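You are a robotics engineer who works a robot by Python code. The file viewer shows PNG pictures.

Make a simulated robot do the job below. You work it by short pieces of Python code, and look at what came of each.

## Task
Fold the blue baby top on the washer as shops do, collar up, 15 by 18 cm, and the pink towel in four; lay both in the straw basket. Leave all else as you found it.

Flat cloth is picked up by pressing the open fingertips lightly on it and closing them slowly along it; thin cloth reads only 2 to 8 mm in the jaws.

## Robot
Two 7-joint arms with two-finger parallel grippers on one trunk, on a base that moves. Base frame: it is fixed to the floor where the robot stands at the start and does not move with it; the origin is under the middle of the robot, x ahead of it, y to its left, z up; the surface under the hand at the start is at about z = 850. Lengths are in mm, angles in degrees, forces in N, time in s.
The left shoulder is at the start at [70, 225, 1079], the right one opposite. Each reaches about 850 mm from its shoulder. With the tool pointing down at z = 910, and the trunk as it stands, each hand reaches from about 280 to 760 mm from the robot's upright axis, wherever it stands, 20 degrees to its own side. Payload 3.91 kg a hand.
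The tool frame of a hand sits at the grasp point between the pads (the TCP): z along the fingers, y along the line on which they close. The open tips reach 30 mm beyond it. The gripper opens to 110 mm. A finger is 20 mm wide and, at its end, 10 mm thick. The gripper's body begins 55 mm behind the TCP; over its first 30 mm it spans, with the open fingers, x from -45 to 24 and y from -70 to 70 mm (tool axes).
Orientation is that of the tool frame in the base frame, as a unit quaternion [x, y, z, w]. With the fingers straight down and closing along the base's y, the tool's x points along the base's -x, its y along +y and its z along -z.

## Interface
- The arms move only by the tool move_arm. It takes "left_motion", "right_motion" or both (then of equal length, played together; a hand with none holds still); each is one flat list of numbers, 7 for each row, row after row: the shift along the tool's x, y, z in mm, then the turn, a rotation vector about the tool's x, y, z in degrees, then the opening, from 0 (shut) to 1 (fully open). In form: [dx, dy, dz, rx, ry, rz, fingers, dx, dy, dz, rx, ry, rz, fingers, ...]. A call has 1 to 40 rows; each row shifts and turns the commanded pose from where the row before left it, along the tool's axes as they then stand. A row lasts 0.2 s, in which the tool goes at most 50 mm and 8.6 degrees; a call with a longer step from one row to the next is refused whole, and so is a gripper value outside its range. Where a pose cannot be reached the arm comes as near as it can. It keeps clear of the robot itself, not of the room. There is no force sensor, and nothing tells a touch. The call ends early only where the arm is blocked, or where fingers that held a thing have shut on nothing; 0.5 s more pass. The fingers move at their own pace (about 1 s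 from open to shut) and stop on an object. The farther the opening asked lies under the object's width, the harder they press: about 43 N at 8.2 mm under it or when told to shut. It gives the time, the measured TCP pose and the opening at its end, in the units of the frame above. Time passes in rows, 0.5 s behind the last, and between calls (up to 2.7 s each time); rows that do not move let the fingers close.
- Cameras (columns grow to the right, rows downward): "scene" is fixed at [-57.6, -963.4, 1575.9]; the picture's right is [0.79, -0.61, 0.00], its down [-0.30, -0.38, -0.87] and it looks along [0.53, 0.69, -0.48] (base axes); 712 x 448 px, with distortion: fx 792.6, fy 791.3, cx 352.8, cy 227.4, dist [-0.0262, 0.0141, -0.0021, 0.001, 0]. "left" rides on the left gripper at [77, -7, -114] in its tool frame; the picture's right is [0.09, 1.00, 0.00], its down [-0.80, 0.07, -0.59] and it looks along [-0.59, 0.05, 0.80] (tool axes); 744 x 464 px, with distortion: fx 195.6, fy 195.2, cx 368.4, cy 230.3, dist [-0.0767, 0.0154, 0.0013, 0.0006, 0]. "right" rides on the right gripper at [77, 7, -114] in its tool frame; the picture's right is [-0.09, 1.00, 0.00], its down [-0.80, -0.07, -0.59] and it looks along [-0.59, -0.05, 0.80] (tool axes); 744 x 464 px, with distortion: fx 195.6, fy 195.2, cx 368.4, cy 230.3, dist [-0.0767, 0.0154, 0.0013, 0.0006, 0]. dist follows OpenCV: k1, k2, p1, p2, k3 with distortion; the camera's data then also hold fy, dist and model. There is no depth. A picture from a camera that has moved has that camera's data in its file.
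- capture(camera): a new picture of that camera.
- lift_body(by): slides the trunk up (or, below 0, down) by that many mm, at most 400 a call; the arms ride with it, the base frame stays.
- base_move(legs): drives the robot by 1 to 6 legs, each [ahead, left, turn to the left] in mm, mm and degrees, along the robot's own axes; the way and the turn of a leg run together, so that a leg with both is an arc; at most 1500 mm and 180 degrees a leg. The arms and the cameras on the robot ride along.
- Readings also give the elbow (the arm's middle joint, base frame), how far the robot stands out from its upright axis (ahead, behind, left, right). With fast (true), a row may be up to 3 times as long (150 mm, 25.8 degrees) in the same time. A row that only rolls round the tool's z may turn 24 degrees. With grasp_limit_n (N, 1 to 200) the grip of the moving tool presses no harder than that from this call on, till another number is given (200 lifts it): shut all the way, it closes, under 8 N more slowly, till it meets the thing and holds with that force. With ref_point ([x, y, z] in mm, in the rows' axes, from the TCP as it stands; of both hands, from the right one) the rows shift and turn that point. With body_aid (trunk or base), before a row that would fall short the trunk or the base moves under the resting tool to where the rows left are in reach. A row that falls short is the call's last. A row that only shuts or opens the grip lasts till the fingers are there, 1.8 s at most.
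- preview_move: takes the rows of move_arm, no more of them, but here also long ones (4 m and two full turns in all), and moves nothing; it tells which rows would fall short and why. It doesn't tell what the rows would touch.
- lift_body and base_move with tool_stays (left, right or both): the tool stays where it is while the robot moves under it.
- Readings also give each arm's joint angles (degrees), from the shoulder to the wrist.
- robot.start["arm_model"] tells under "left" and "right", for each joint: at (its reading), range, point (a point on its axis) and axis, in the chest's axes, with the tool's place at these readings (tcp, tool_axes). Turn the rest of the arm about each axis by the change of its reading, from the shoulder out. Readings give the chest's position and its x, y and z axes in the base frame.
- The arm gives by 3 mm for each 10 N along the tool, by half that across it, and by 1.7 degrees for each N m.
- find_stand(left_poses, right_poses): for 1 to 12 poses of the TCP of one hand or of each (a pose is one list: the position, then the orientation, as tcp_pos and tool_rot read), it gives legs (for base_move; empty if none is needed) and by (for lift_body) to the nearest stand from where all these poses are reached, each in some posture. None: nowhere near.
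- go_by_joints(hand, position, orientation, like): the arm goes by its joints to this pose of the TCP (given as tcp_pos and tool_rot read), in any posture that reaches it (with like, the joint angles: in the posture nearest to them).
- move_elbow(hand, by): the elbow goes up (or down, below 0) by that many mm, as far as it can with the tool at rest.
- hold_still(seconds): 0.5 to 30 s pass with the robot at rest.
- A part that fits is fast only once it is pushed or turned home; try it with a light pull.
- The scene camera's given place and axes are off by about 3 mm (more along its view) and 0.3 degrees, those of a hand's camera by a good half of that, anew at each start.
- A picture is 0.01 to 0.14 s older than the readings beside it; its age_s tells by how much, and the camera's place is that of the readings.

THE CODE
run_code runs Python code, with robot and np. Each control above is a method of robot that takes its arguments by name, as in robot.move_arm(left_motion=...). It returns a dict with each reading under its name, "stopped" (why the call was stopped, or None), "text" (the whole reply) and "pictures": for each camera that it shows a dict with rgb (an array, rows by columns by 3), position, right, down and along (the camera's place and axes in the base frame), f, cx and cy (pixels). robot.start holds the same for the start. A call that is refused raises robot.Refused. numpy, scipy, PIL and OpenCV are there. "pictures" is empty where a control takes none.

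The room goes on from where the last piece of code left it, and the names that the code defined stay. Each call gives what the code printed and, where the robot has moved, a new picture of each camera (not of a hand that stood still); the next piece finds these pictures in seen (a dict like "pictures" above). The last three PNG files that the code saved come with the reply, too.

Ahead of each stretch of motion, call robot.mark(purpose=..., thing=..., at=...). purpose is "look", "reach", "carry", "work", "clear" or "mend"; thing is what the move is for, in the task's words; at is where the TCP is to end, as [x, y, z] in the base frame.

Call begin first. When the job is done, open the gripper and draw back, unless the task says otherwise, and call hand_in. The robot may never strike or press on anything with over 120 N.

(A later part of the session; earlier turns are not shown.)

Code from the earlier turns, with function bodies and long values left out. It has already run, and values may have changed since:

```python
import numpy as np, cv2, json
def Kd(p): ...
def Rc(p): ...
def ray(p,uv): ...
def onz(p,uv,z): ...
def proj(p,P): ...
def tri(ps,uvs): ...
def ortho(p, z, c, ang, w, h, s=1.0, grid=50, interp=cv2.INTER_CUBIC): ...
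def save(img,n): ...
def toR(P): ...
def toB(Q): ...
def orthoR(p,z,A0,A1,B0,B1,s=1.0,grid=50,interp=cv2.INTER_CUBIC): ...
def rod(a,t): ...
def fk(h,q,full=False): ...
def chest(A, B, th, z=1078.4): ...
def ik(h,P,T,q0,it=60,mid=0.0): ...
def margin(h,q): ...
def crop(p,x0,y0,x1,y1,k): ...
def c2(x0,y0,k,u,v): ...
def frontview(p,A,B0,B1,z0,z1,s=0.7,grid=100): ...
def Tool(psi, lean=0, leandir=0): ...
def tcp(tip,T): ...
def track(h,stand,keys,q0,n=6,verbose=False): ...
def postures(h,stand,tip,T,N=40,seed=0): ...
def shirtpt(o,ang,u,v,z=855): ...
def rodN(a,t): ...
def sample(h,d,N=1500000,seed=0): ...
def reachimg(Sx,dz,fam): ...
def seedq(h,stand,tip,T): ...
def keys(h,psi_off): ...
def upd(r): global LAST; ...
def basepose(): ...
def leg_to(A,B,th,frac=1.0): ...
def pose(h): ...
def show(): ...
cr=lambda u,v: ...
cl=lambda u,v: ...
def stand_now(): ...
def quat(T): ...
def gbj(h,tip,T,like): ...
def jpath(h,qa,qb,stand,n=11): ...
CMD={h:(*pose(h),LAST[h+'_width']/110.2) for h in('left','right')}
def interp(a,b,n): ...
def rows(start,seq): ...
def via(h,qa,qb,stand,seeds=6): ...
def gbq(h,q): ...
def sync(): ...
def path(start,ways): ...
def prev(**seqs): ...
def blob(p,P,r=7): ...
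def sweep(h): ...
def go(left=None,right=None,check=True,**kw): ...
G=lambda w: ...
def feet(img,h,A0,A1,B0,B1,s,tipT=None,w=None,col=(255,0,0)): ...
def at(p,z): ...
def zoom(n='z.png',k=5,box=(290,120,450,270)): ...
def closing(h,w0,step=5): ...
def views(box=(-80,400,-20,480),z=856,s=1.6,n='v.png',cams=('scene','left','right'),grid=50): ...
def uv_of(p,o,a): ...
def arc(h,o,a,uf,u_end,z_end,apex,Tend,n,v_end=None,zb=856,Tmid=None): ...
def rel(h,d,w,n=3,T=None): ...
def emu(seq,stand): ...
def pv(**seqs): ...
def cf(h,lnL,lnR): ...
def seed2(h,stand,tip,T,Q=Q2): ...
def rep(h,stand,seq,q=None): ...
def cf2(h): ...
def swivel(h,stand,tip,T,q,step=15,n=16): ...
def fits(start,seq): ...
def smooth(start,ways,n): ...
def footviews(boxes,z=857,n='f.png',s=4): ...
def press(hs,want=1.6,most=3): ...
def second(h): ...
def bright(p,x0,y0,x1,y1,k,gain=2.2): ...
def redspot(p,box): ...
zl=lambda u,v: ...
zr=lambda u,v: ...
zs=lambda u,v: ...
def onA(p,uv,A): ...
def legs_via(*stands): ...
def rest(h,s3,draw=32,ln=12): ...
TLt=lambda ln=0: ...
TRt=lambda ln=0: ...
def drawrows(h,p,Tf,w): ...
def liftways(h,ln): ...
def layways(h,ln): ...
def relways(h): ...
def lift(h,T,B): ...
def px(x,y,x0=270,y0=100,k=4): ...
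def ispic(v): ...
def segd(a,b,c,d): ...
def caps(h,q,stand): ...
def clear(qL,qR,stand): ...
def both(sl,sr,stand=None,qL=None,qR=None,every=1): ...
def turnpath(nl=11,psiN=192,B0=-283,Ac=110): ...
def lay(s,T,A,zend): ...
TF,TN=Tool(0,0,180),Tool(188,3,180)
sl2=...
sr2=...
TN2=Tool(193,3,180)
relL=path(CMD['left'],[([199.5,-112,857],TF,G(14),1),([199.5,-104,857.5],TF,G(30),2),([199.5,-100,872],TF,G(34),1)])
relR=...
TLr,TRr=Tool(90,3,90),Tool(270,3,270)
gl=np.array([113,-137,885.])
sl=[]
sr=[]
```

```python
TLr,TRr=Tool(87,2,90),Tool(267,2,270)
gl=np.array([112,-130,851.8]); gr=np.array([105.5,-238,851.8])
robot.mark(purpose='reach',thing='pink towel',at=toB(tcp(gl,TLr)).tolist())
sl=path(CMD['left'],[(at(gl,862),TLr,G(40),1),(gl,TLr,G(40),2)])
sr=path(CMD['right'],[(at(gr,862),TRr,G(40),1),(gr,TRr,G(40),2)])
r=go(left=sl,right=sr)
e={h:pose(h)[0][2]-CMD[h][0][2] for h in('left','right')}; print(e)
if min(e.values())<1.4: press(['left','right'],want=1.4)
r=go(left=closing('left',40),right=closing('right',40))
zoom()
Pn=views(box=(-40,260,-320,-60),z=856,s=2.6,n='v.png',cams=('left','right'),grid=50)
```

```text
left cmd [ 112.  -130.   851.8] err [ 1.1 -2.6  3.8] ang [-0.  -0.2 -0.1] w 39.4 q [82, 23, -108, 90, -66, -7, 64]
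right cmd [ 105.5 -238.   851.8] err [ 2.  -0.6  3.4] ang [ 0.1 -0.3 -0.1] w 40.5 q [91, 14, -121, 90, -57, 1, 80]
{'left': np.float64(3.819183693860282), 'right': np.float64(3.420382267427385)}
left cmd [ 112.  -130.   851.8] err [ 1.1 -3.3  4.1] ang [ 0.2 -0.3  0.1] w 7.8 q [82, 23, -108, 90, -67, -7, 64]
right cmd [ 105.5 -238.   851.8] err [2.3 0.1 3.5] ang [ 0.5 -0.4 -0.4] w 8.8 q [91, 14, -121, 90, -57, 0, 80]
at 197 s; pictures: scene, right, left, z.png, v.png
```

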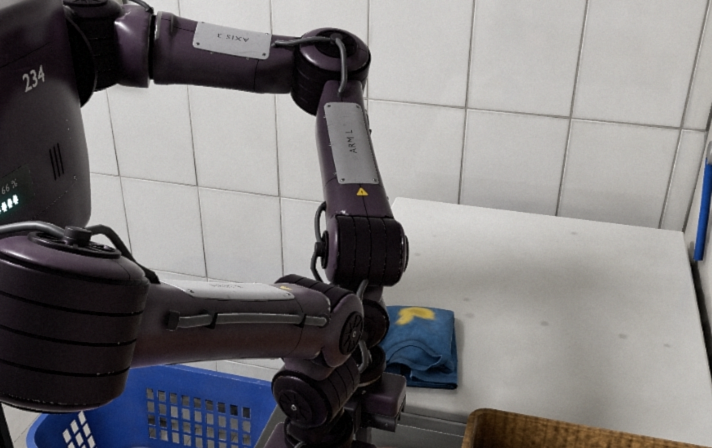

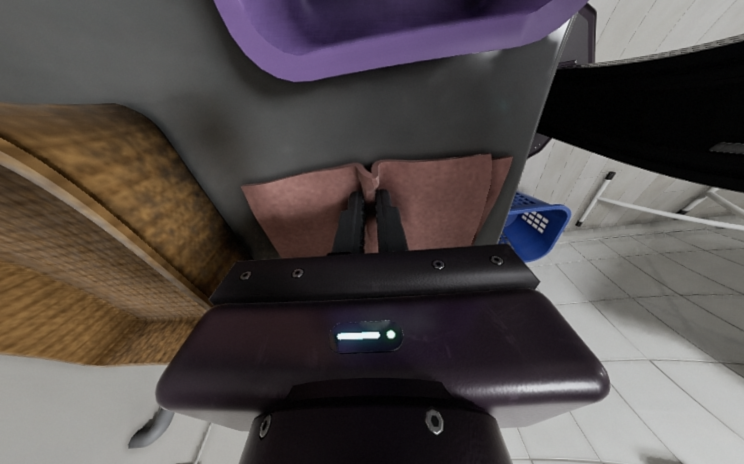

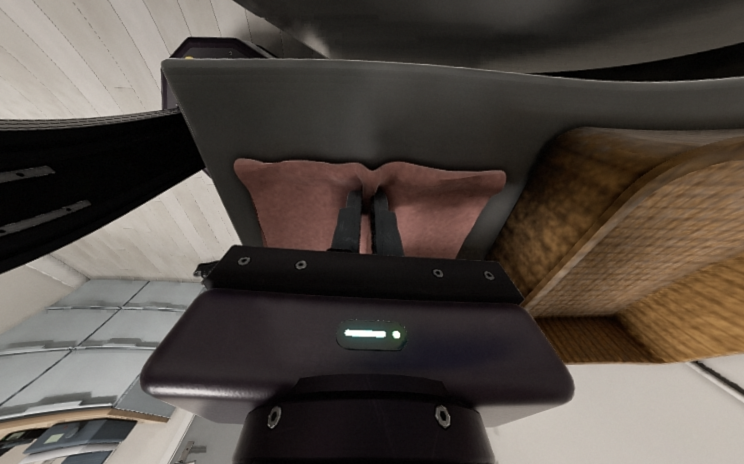

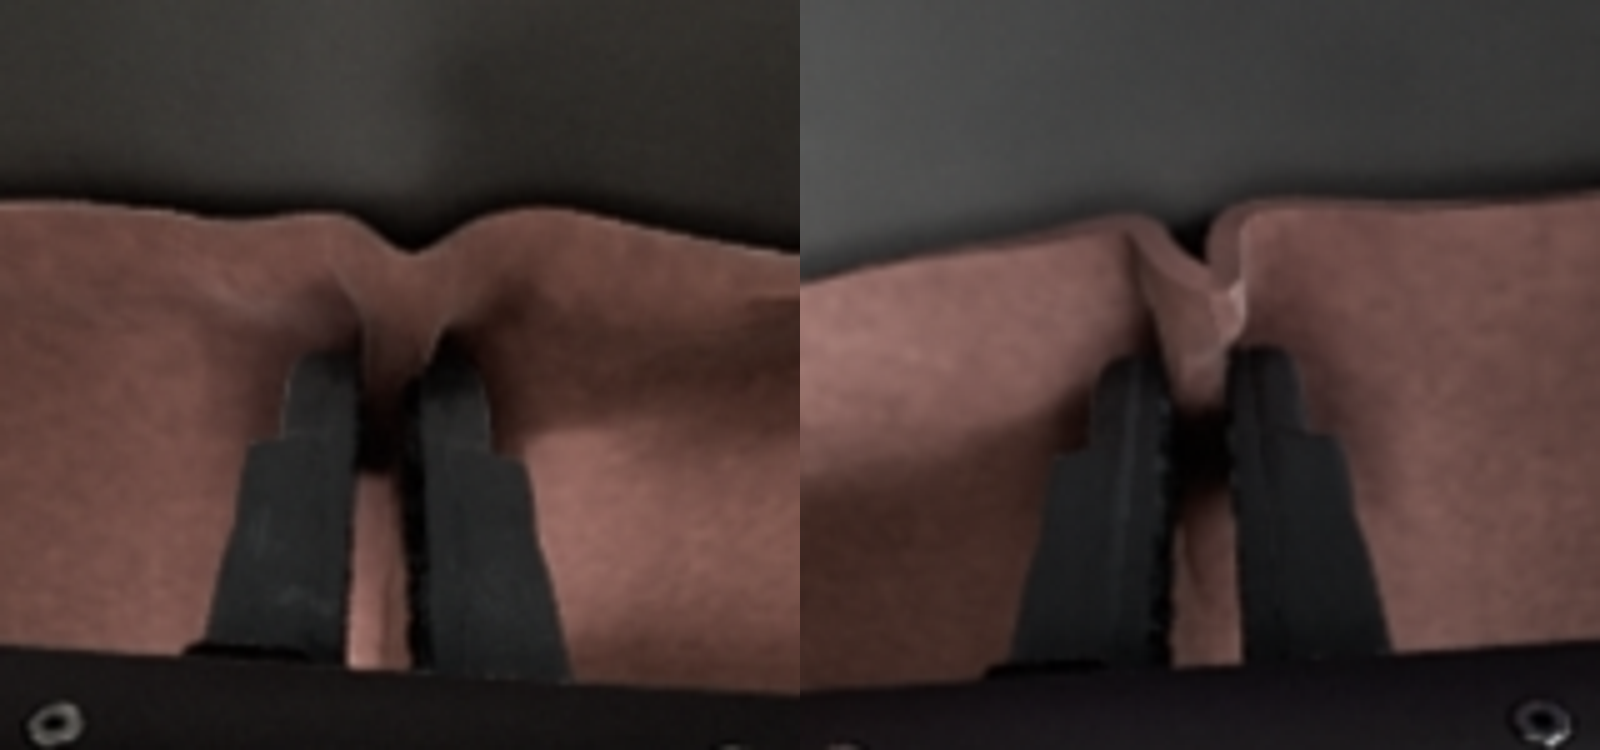

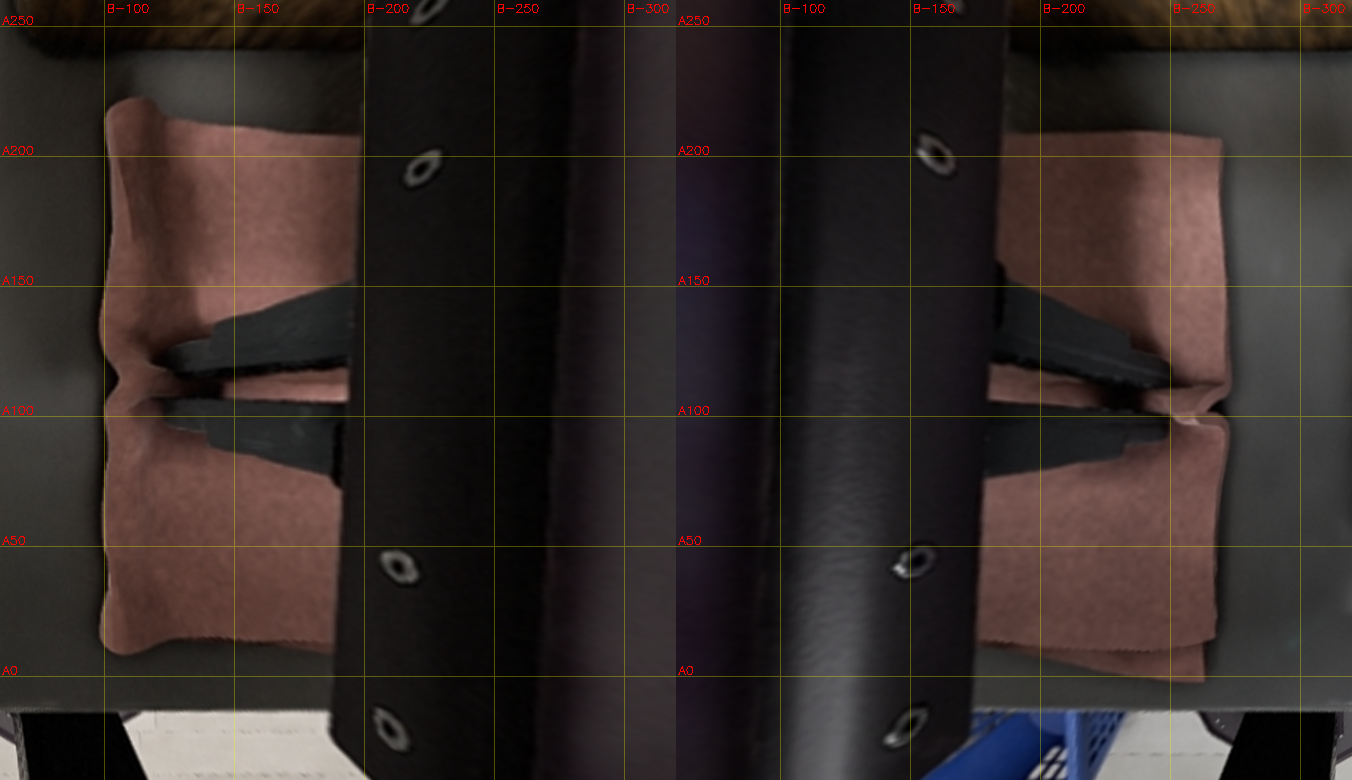

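```python
def TLb(l,o=2): return rod(np.array([0,-1.,0]),np.radians(l))@Tool(90,o,90)
def TRb(l,o=2): return rod(np.array([0,-1.,0]),np.radians(l))@Tool(270,o,270)
print(TLb(20)[:,2],Tool(90,20,180)[:,2])
def carry(h):
    Tb=TLb if h=='left' else TRb; B0,B1=(-130,-145) if h=='left' else (-238,-253); A0=CMD[h][0][0]
    return smooth(CMD[h],[([A0,B0,940],CMD[h][1],0),([135,B0-2,1025],Tb(4),0),([215,B0-7,1060],Tb(12),0),([320,B1+2,1052],Tb(24),0),([388,B1,992],Tb(34),0)],16)
sl,sr=carry('left'),carry('right')
def layb(h,s):
    Tb=TLb if h=='left' else TRb; B1=-145 if h=='left' else -253
    return smooth(s[-1],[([388,B1,968],Tb(34),0),([345,B1,918],Tb(24),0),([305,B1,879],Tb(13),0),([291,B1,868],Tb(10),0)],9)
sl2,sr2=layb('left',sl),layb('right',sr)
both(sl+sl2,sr+sr2,every=2)
print(len(sl),len(sr),pv(left=sl+sl2,right=sr+sr2))
```

```text
[ 0.34181179 -0.0348995  -0.93912019] [ 0.34202014 -0.         -0.93969262]
0 [ 112 -130  871] [ 106 -238  871] [  84   23 -108   91  -68   -5   64] 0.0 [  87   17 -112   89  -65   -2   75] 0.0 (-4, 'j6', 'j6')
2 [ 112 -130  919] [ 106 -238  920] [  93   24 -111   96  -68    1   69] 0.0 [  93   18 -111   94  -68    2   79] 0.0 (-1, 'j6', 'j6')
4 [ 118 -131  982] [ 113 -239  981] [ 104   24 -113  101  -69    8   75] 0.0 [ 104   18 -113   99  -68    9   82] 0.0 (-5, 'j6', 'j6')
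6 [ 146 -133 1036] [ 146 -241 1035] [ 112   23 -114  100  -69   13   76] 0.0 [ 112   18 -114   97  -68   14   79] 0.0 (-1, 'j6', 'j6')
8 [ 216 -137 1060] [ 216 -245 1060] [ 112   19 -113   88  -68   11   69] 0.0 [ 112   16 -113   87  -68   12   71] 0.0 (-6, 'j6', 'j6')
10 [ 286 -141 1056] [ 285 -249 1056] [ 106   16 -110   76  -67    2   61] 0.0 [ 106   14 -110   75  -67    3   62] 0.0 (-2, 'j6', 'j6')
12 [ 339 -144 1044] [ 339 -252 1045] [  98   14 -103   66  -65   -8   52] 0.0 [  98   13 -103   65  -65   -8   52] 0.0 (1, 'j6', 'j6')
14 [ 375 -145 1009] [ 375 -253 1010] [ 88  13 -95  58 -60 -19  41] 0.0 [ 88  12 -95  57 -60 -19  41] 0.0 (11, 'j6', 'j6')
16 [ 388 -145  979] [ 388 -253  979] [ 80  12 -87  54 -55 -27  31] 0.0 [ 80  11 -86  53 -55 -27  30] 0.0 (5, 'j6', 'j6')
18 [ 378 -145  948] [ 378 -253  948] [ 74  10 -80  49 -56 -30  24] 0.0 [ 74  10 -79  48 -56 -30  24] 0.0 (19, 'j6', 'j6')
20 [ 343 -145  916] [ 343 -253  916] [ 71  10 -75  49 -62 -32  24] 0.0 [ 70   9 -75  48 -62 -32  24] 0.0 (14, 'j6', 'j6')
22 [ 314 -145  887] [ 314 -253  887] [ 69   7 -74  42 -67 -29  24] 0.0 [ 69   6 -73  41 -67 -30  23] 0.0 (23, 'j6', 'j6')
24 [ 291 -145  868] [ 291 -253  868] [ 69   5 -74  38 -70 -26  24] 0.0 [ 68   4 -73  37 -70 -27  23] 0.0 (23, 'j6', 'j6')
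16 16 every row is in reach
at 197 s; pictures: scene
```

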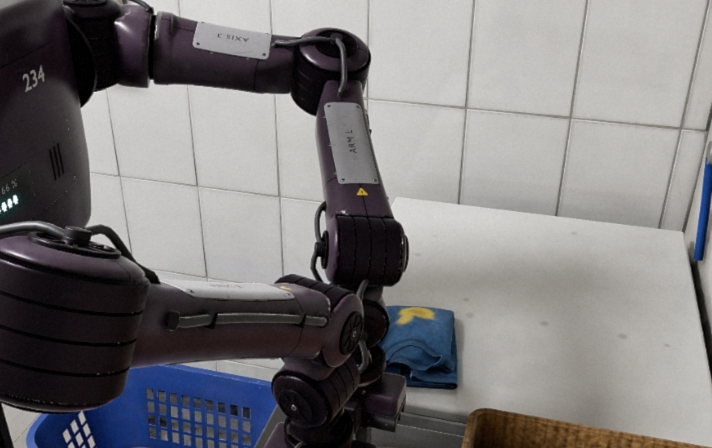

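```python
def carry(h):
    Tb=TLb if h=='left' else TRb; B0,B1=(-131,-146) if h=='left' else (-238,-253); A0=CMD[h][0][0]
    return smooth(CMD[h],[([A0,B0,940],CMD[h][1],0),([132,B0-2,1025],Tb(4),0),([215,B0-7,1062],Tb(11),0),([320,B1+2,1054],Tb(22),0),([388,B1,995],Tb(30),0)],18)
sl,sr=carry('left'),carry('right')
robot.mark(purpose='carry',thing='pink towel',at=toB(tcp(sl[-1][0],sl[-1][1])).tolist())
r=go(left=sl,right=sr)
zoom('z.png',4,(270,100,470,280))
```

```text
left cmd [ 388. -146.  995.] err [ 1.5 -1.8  0.2] ang [ 0.2  0.1 -0. ] w 7.1 q [98, 6, -120, 56, -50, -1, 55]
right cmd [ 388. -253.  995.] err [ 2.2 -0.7 -0.5] ang [ 0.1 -0.1  0. ] w 8.2 q [100, 5, -123, 56, -48, 1, 58]
at 203 s; pictures: scene, right, left, z.png
```

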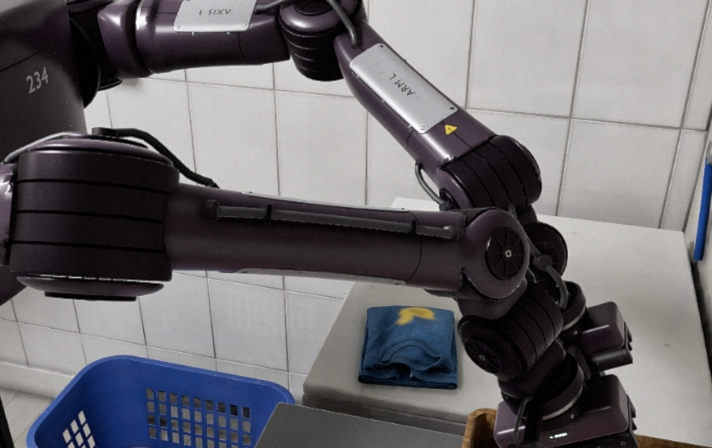

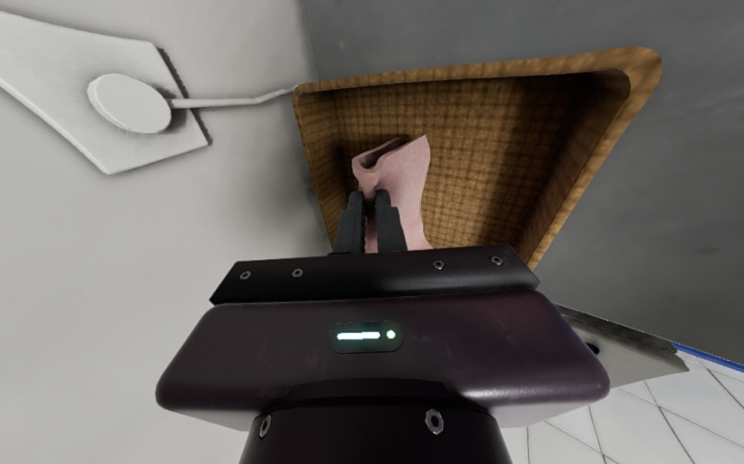

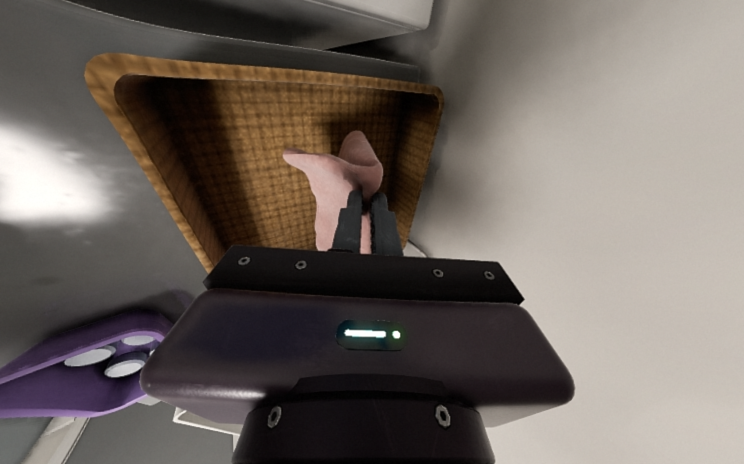

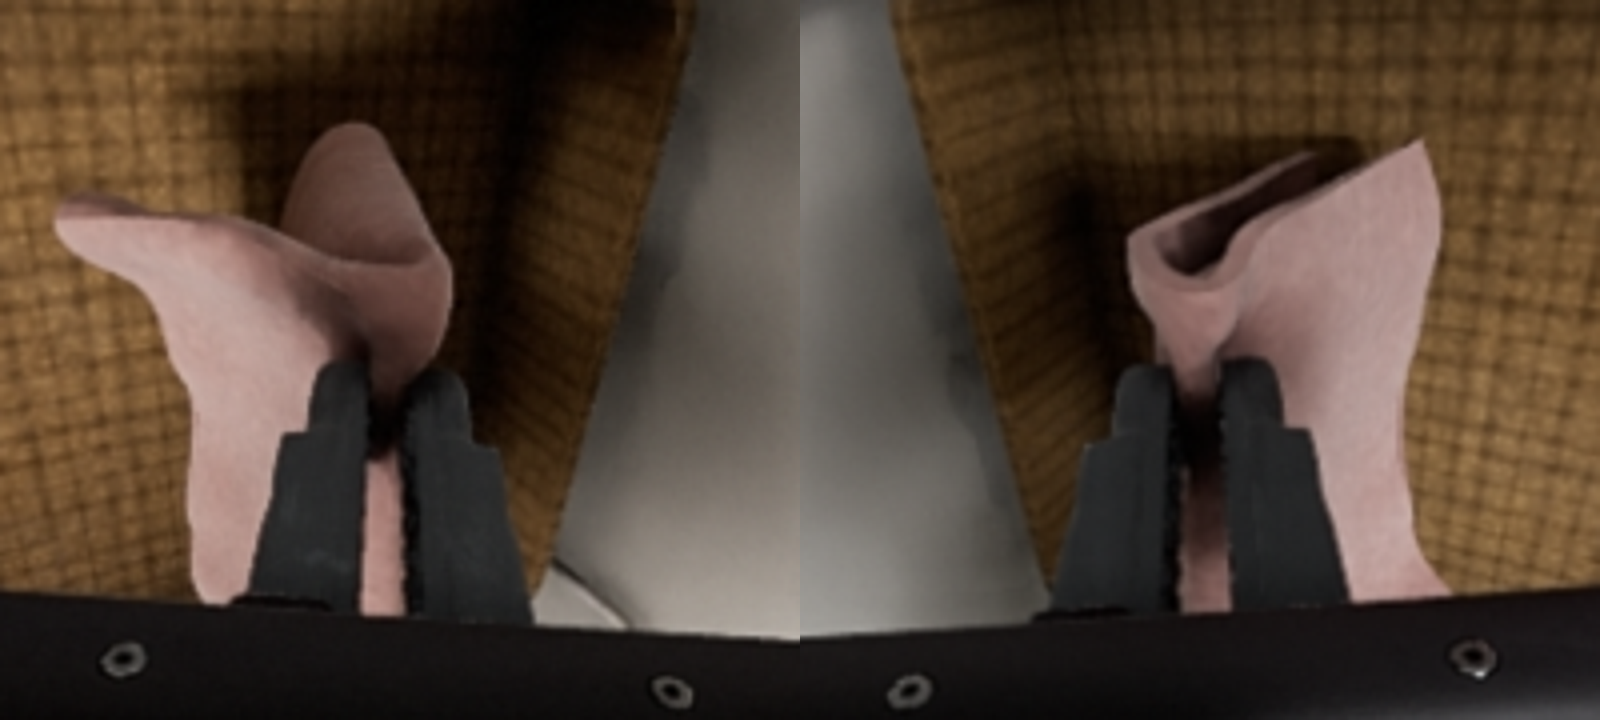

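```python
pl_=robot.capture(camera='left')['pictures']['left']; pr_=robot.capture(camera='right')['pictures']['right']
tL=pose('left')[0]; tR=pose('right')[0]
def on_dist(p,uv,tip,d):
    zs=np.arange(860,985,1.); P=np.array([toR(onz(p,[uv],z)[0]) for z in zs]); dd=np.linalg.norm(P-tip,axis=1)
    return P[np.argmin(abs(dd-d))].round(0)
for nm,p,uv,tp,d in [('L near',pl_,px(60,210),tL,103),('L far',pl_,px(355,125),tL,103),('R near top',pr_,px(1422-800,140),tR,95),('R far',pr_,px(1310-800,153),tR,106),('R low',pr_,px(1360-800,145),tR,112)]:
    print(nm,on_dist(p,uv,tp,d),[toR(onz(p,[uv],z)[0]).round(0).tolist() for z in (885,900,915)])
from PIL import ImageEnhance
save(np.hstack([crop(pl_,270,115,400,260,6),crop(pr_,330,115,460,260,6)]),'z.png')
save(np.hstack([orthoR(pl_,859,220,540,-350,-50,2,50),orthoR(pr_,859,220,540,-350,-50,2,50)]),'v.png')
```

```text
L near [ 343. -129.  905.] [[346.0, -135.0, 885.0], [344.0, -130.0, 900.0], [341.0, -126.0, 915.0]]
L far [ 425. -112.  905.] [[436.0, -116.0, 885.0], [428.0, -113.0, 900.0], [420.0, -110.0, 915.0]]
R near top [ 371. -289.  908.] [[378.0, -283.0, 885.0], [373.0, -287.0, 900.0], [369.0, -290.0, 915.0]]
R far [ 407. -280.  893.] [[411.0, -278.0, 885.0], [404.0, -282.0, 900.0], [398.0, -286.0, 915.0]]
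R low [ 395. -281.  886.] [[395.0, -281.0, 885.0], [390.0, -285.0, 900.0], [385.0, -288.0, 915.0]]
at 203 s; pictures: z.png, v.png
```

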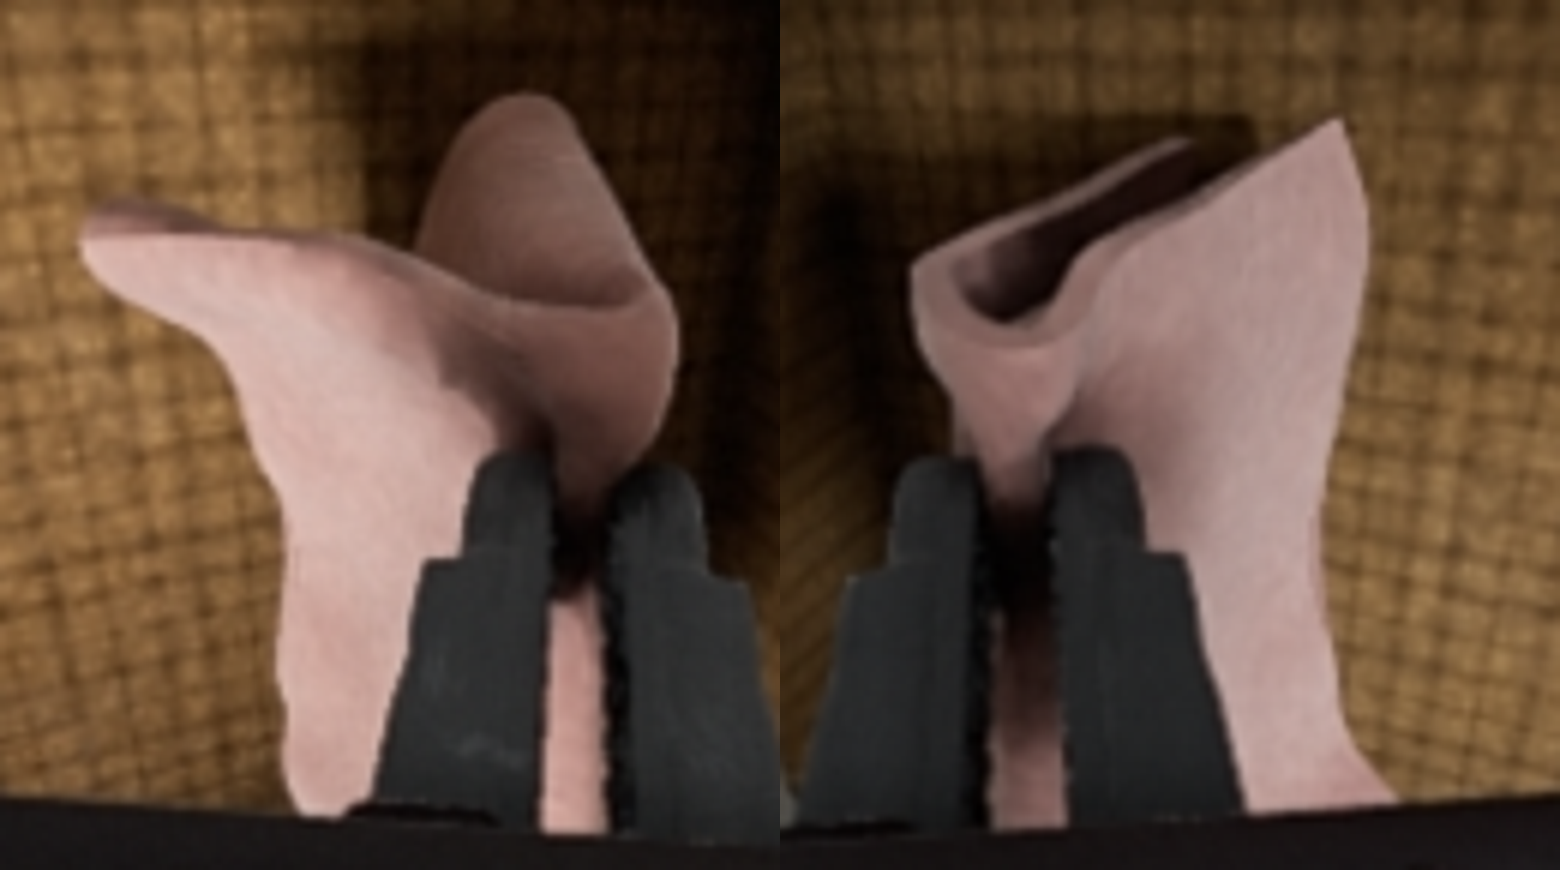

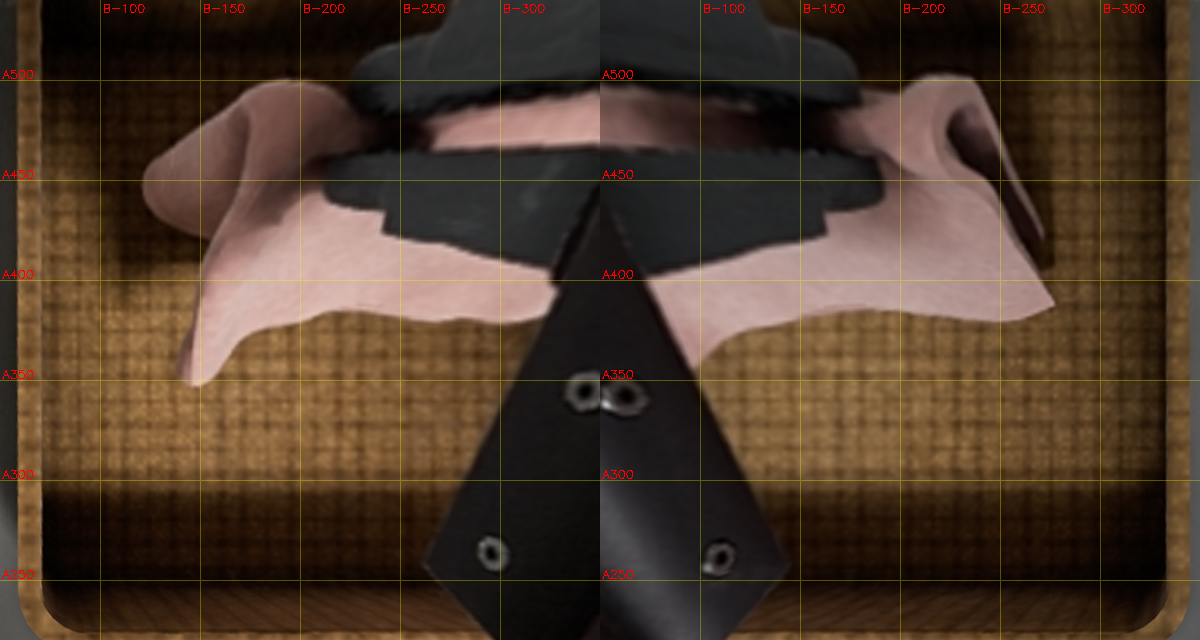

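```python
def touch(h):
    Tb=TLb if h=='left' else TRb; B1=-146 if h=='left' else -253
    return smooth(CMD[h],[([425,B1,988],Tb(41),0),([438,B1,972],Tb(46),0),([428,B1,956],Tb(46),0),([395,B1,947],Tb(42),0),([366,B1,936],Tb(37),0)],10)
sl,sr=touch('left'),touch('right')
both(sl,sr,every=2)
robot.mark(purpose='carry',thing='pink towel',at=toB(tcp([291,-146,868],TLb(10))).tolist())
r=go(left=sl,right=sr)
zoom('z.png',4,(270,100,470,280))
```

```text
0 [ 399 -146  994] [ 399 -253  994] [  90    8 -104   50  -54  -12   41] 0.0 [  90    7 -105   49  -53  -11   42] 0.0 (8, 'j6', 'j6')
2 [ 425 -146  988] [ 425 -253  988] [ 80  11 -89  50 -46 -28  26] 0.0 [ 80  10 -90  49 -46 -27  27] 0.0 (18, 'j6', 'j6')
4 [ 432 -146  960] [ 432 -253  960] [ 72  12 -83  51 -34 -35  15] 0.0 [ 72  11 -84  50 -34 -35  15] 0.0 (18, 'j6', 'j6')
6 [ 401 -146  949] [ 401 -253  949] [ 67  15 -76  58 -38 -41  13] 0.0 [ 67  15 -76  58 -38 -41  13] 0.0 (22, 'j6', 'j6')
8 [ 375 -146  940] [ 375 -253  940] [ 63  16 -70  62 -44 -45  13] 0.0 [ 63  16 -70  61 -44 -44  13] 0.0 (23, 'j6', 'j6')
9 [ 366 -146  936] [ 366 -253  936] [ 62  16 -67  63 -46 -46  13] 0.0 [ 62  16 -68  62 -46 -46  13] 0.0 (22, 'j6', 'j6')
left cmd [ 366. -146.  936.] err [ 1.2 -1.6  0.9] ang [ 0.  -0.1 -0.1] w 6.5 q [93, 11, -121, 67, -41, -17, 57]
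right cmd [ 366. -253.  936.] err [ 1.8 -1.   0.4] ang [-0.2 -0.2  0. ] w 7.5 q [93, 10, -122, 67, -41, -17, 58]
at 205 s; pictures: scene, right, left, z.png
```

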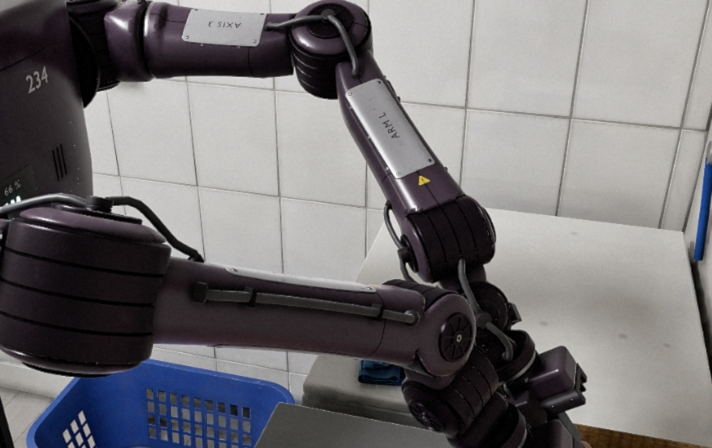

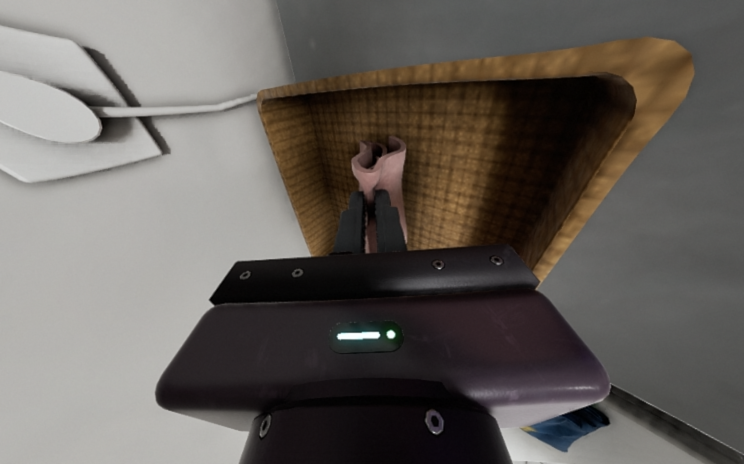

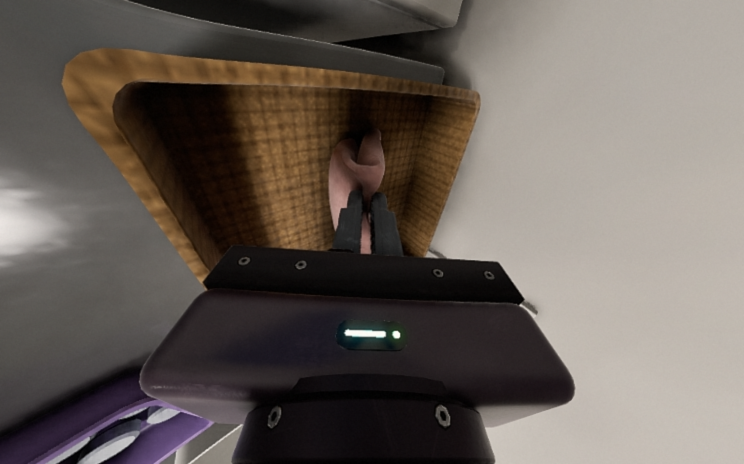

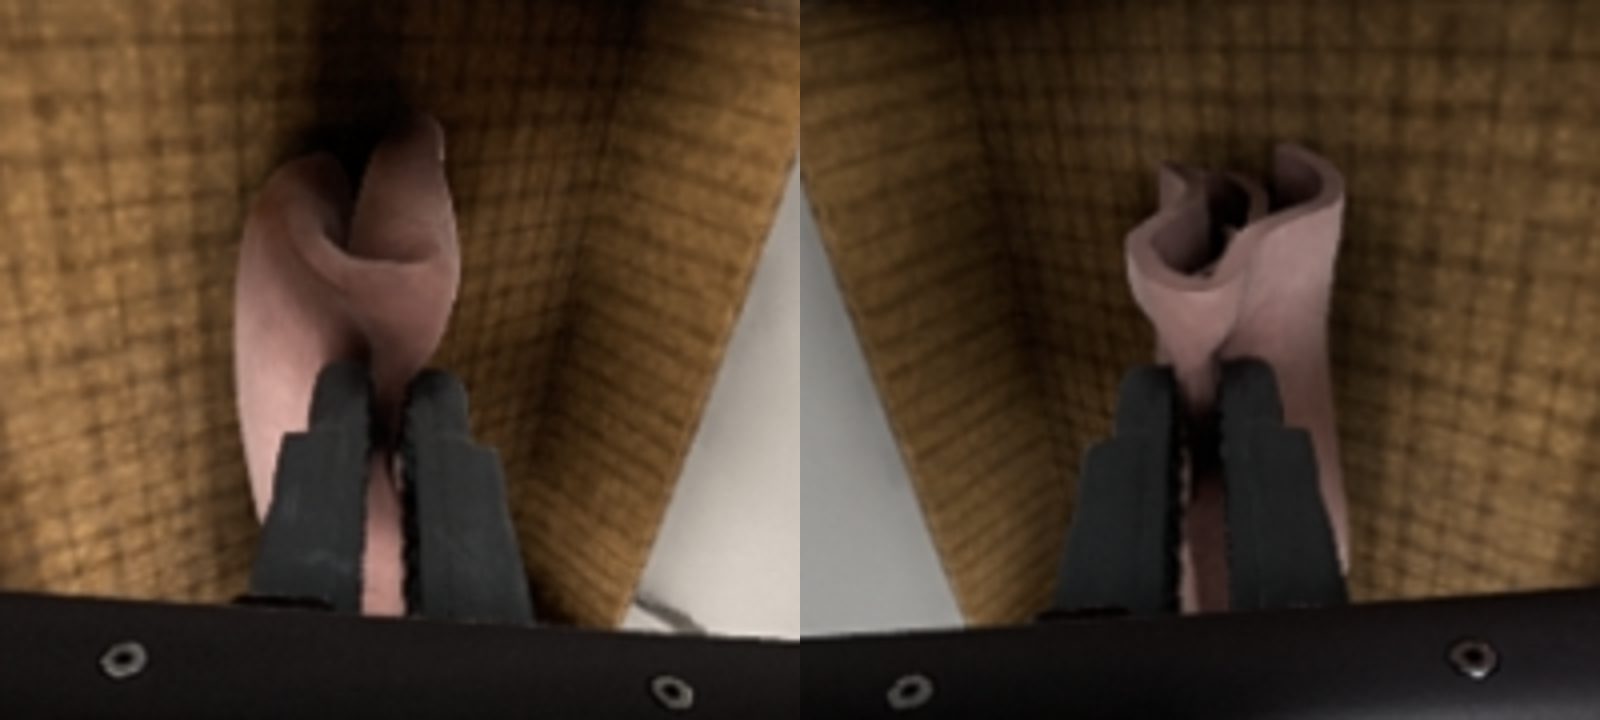

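```python
def layb(h):
    Tb=TLb if h=='left' else TRb; B1=-146 if h=='left' else -253
    return smooth(CMD[h],[([329,B1,905],Tb(25),0),([302,B1,881],Tb(15),0),([289,B1,870],Tb(11),0)],8)
sl,sr=layb('left'),layb('right')
r=go(left=sl,right=sr)
zoom('z.png',4,(270,100,470,280))
Pn=views(box=(220,460,-340,-60),z=864,s=2.6,n='v.png',cams=('left','right'),grid=50)
```

```text
left cmd [ 289. -146.  870.] err [ 2.5 -2.   1. ] ang [ 0.2 -0.3 -0.3] w 6.5 q [86, 5, -118, 54, -56, 5, 53]
right cmd [ 289. -253.  870.] err [ 2.1 -0.3 -0.1] ang [ 0.4 -0.1 -0.3] w 7.5 q [88, 4, -121, 54, -54, 8, 56]
at 208 s; pictures: scene, right, left, z.png, v.png
```

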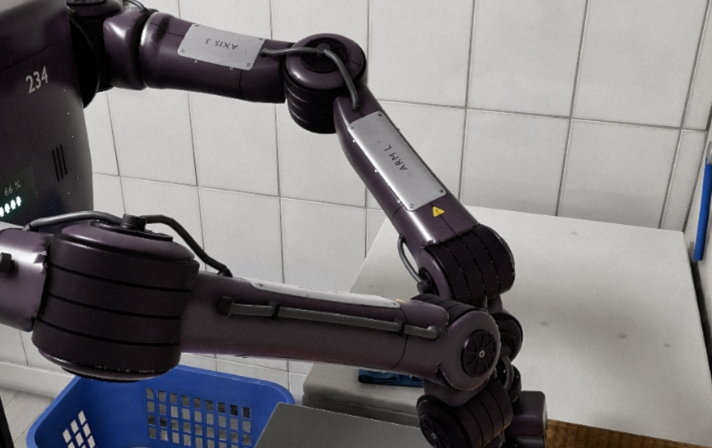

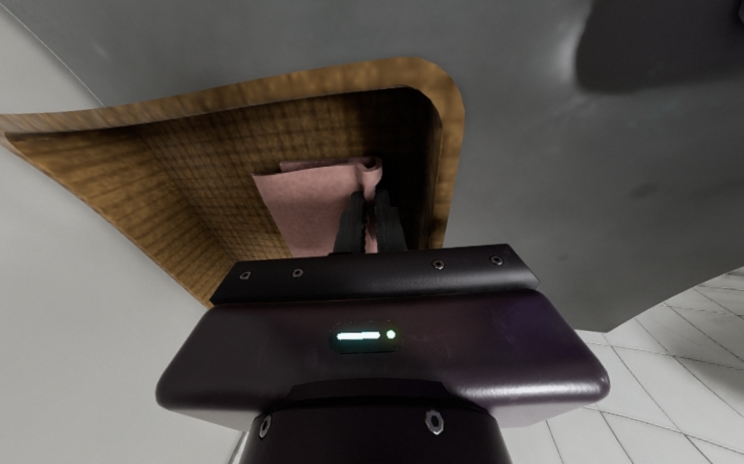

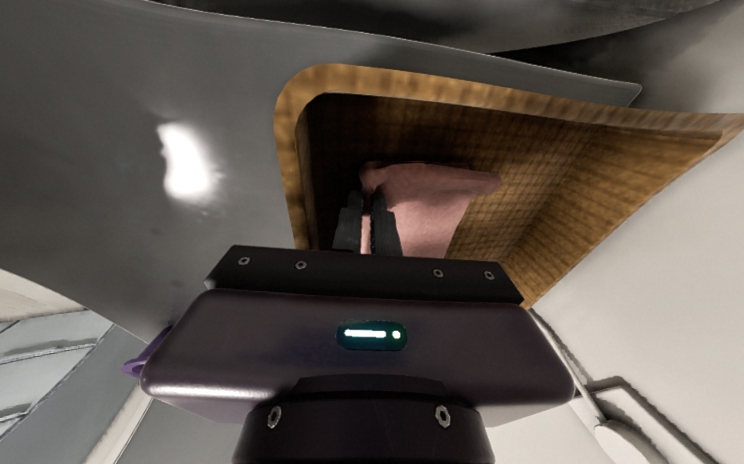

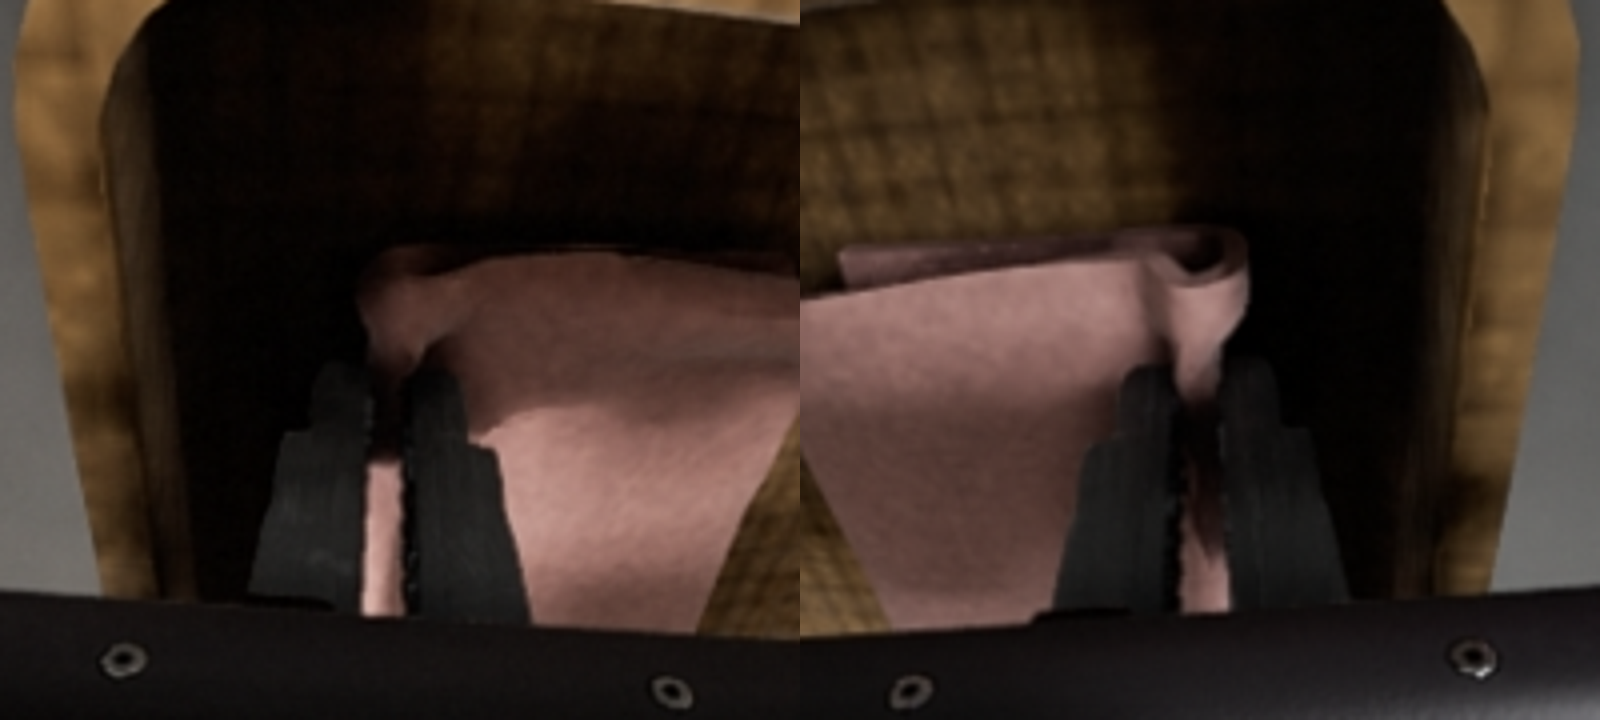

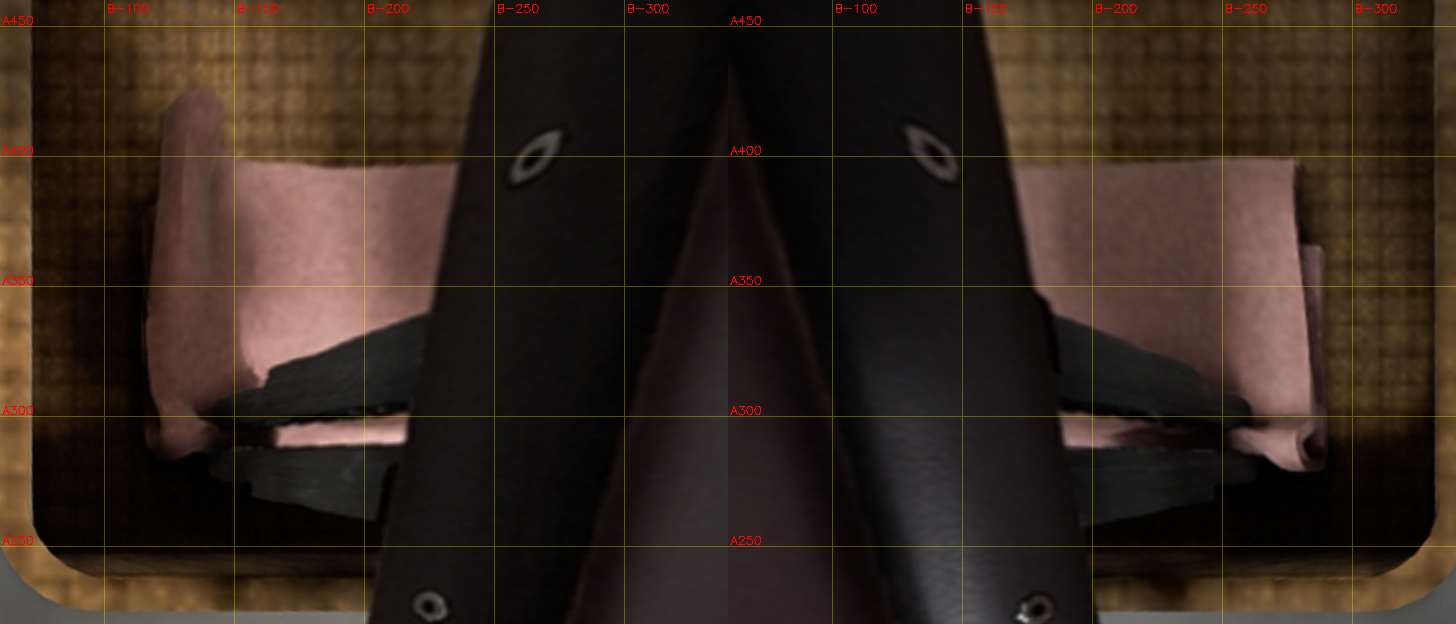

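```python
def rel(h):
    Tb=TLb if h=='left' else TRb; B1=-146 if h=='left' else -253
    return path(CMD[h],[([285,B1,869.5],Tb(9),G(16),1),([279,B1,869.5],Tb(5),G(24),2),([278,B1,871],Tb(5),G(24),1)])
robot.mark(purpose='clear',thing='pink towel',at=toB(tcp([278,-146,965],TLb(8))).tolist())
def up(h,s):
    Tb=TLb if h=='left' else TRb; B1=-146 if h=='left' else -253
    return path(s[-1],[([277,B1,882],Tb(5),G(24),1),([277,B1,915],Tb(6),G(24),1),([275,B1,950],Tb(8),G(24),1)])
sl,sr=rel('left'),rel('right')
r=go(left=sl+[sl[-1]]+up('left',sl),right=sr+[sr[-1]]+up('right',sr))
zoom('z.png',4,(250,80,490,260))
Pn=views(box=(220,460,-340,-60),z=866,s=2.6,n='v.png',cams=('left','right'),grid=50)
```

```text
left cmd [ 275. -146.  950.] err [ 1.9 -1.   0. ] ang [ 0.  -0.2 -0.2] w 24.5 q [92, 10, -107, 61, -70, 4, 52]
right cmd [ 275. -253.  950.] err [ 2.1 -0.5 -0.8] ang [ 0.  -0.1 -0.2] w 23.5 q [96, 8, -116, 62, -64, 11, 57]
at 210 s; pictures: scene, right, left, z.png, v.png
```

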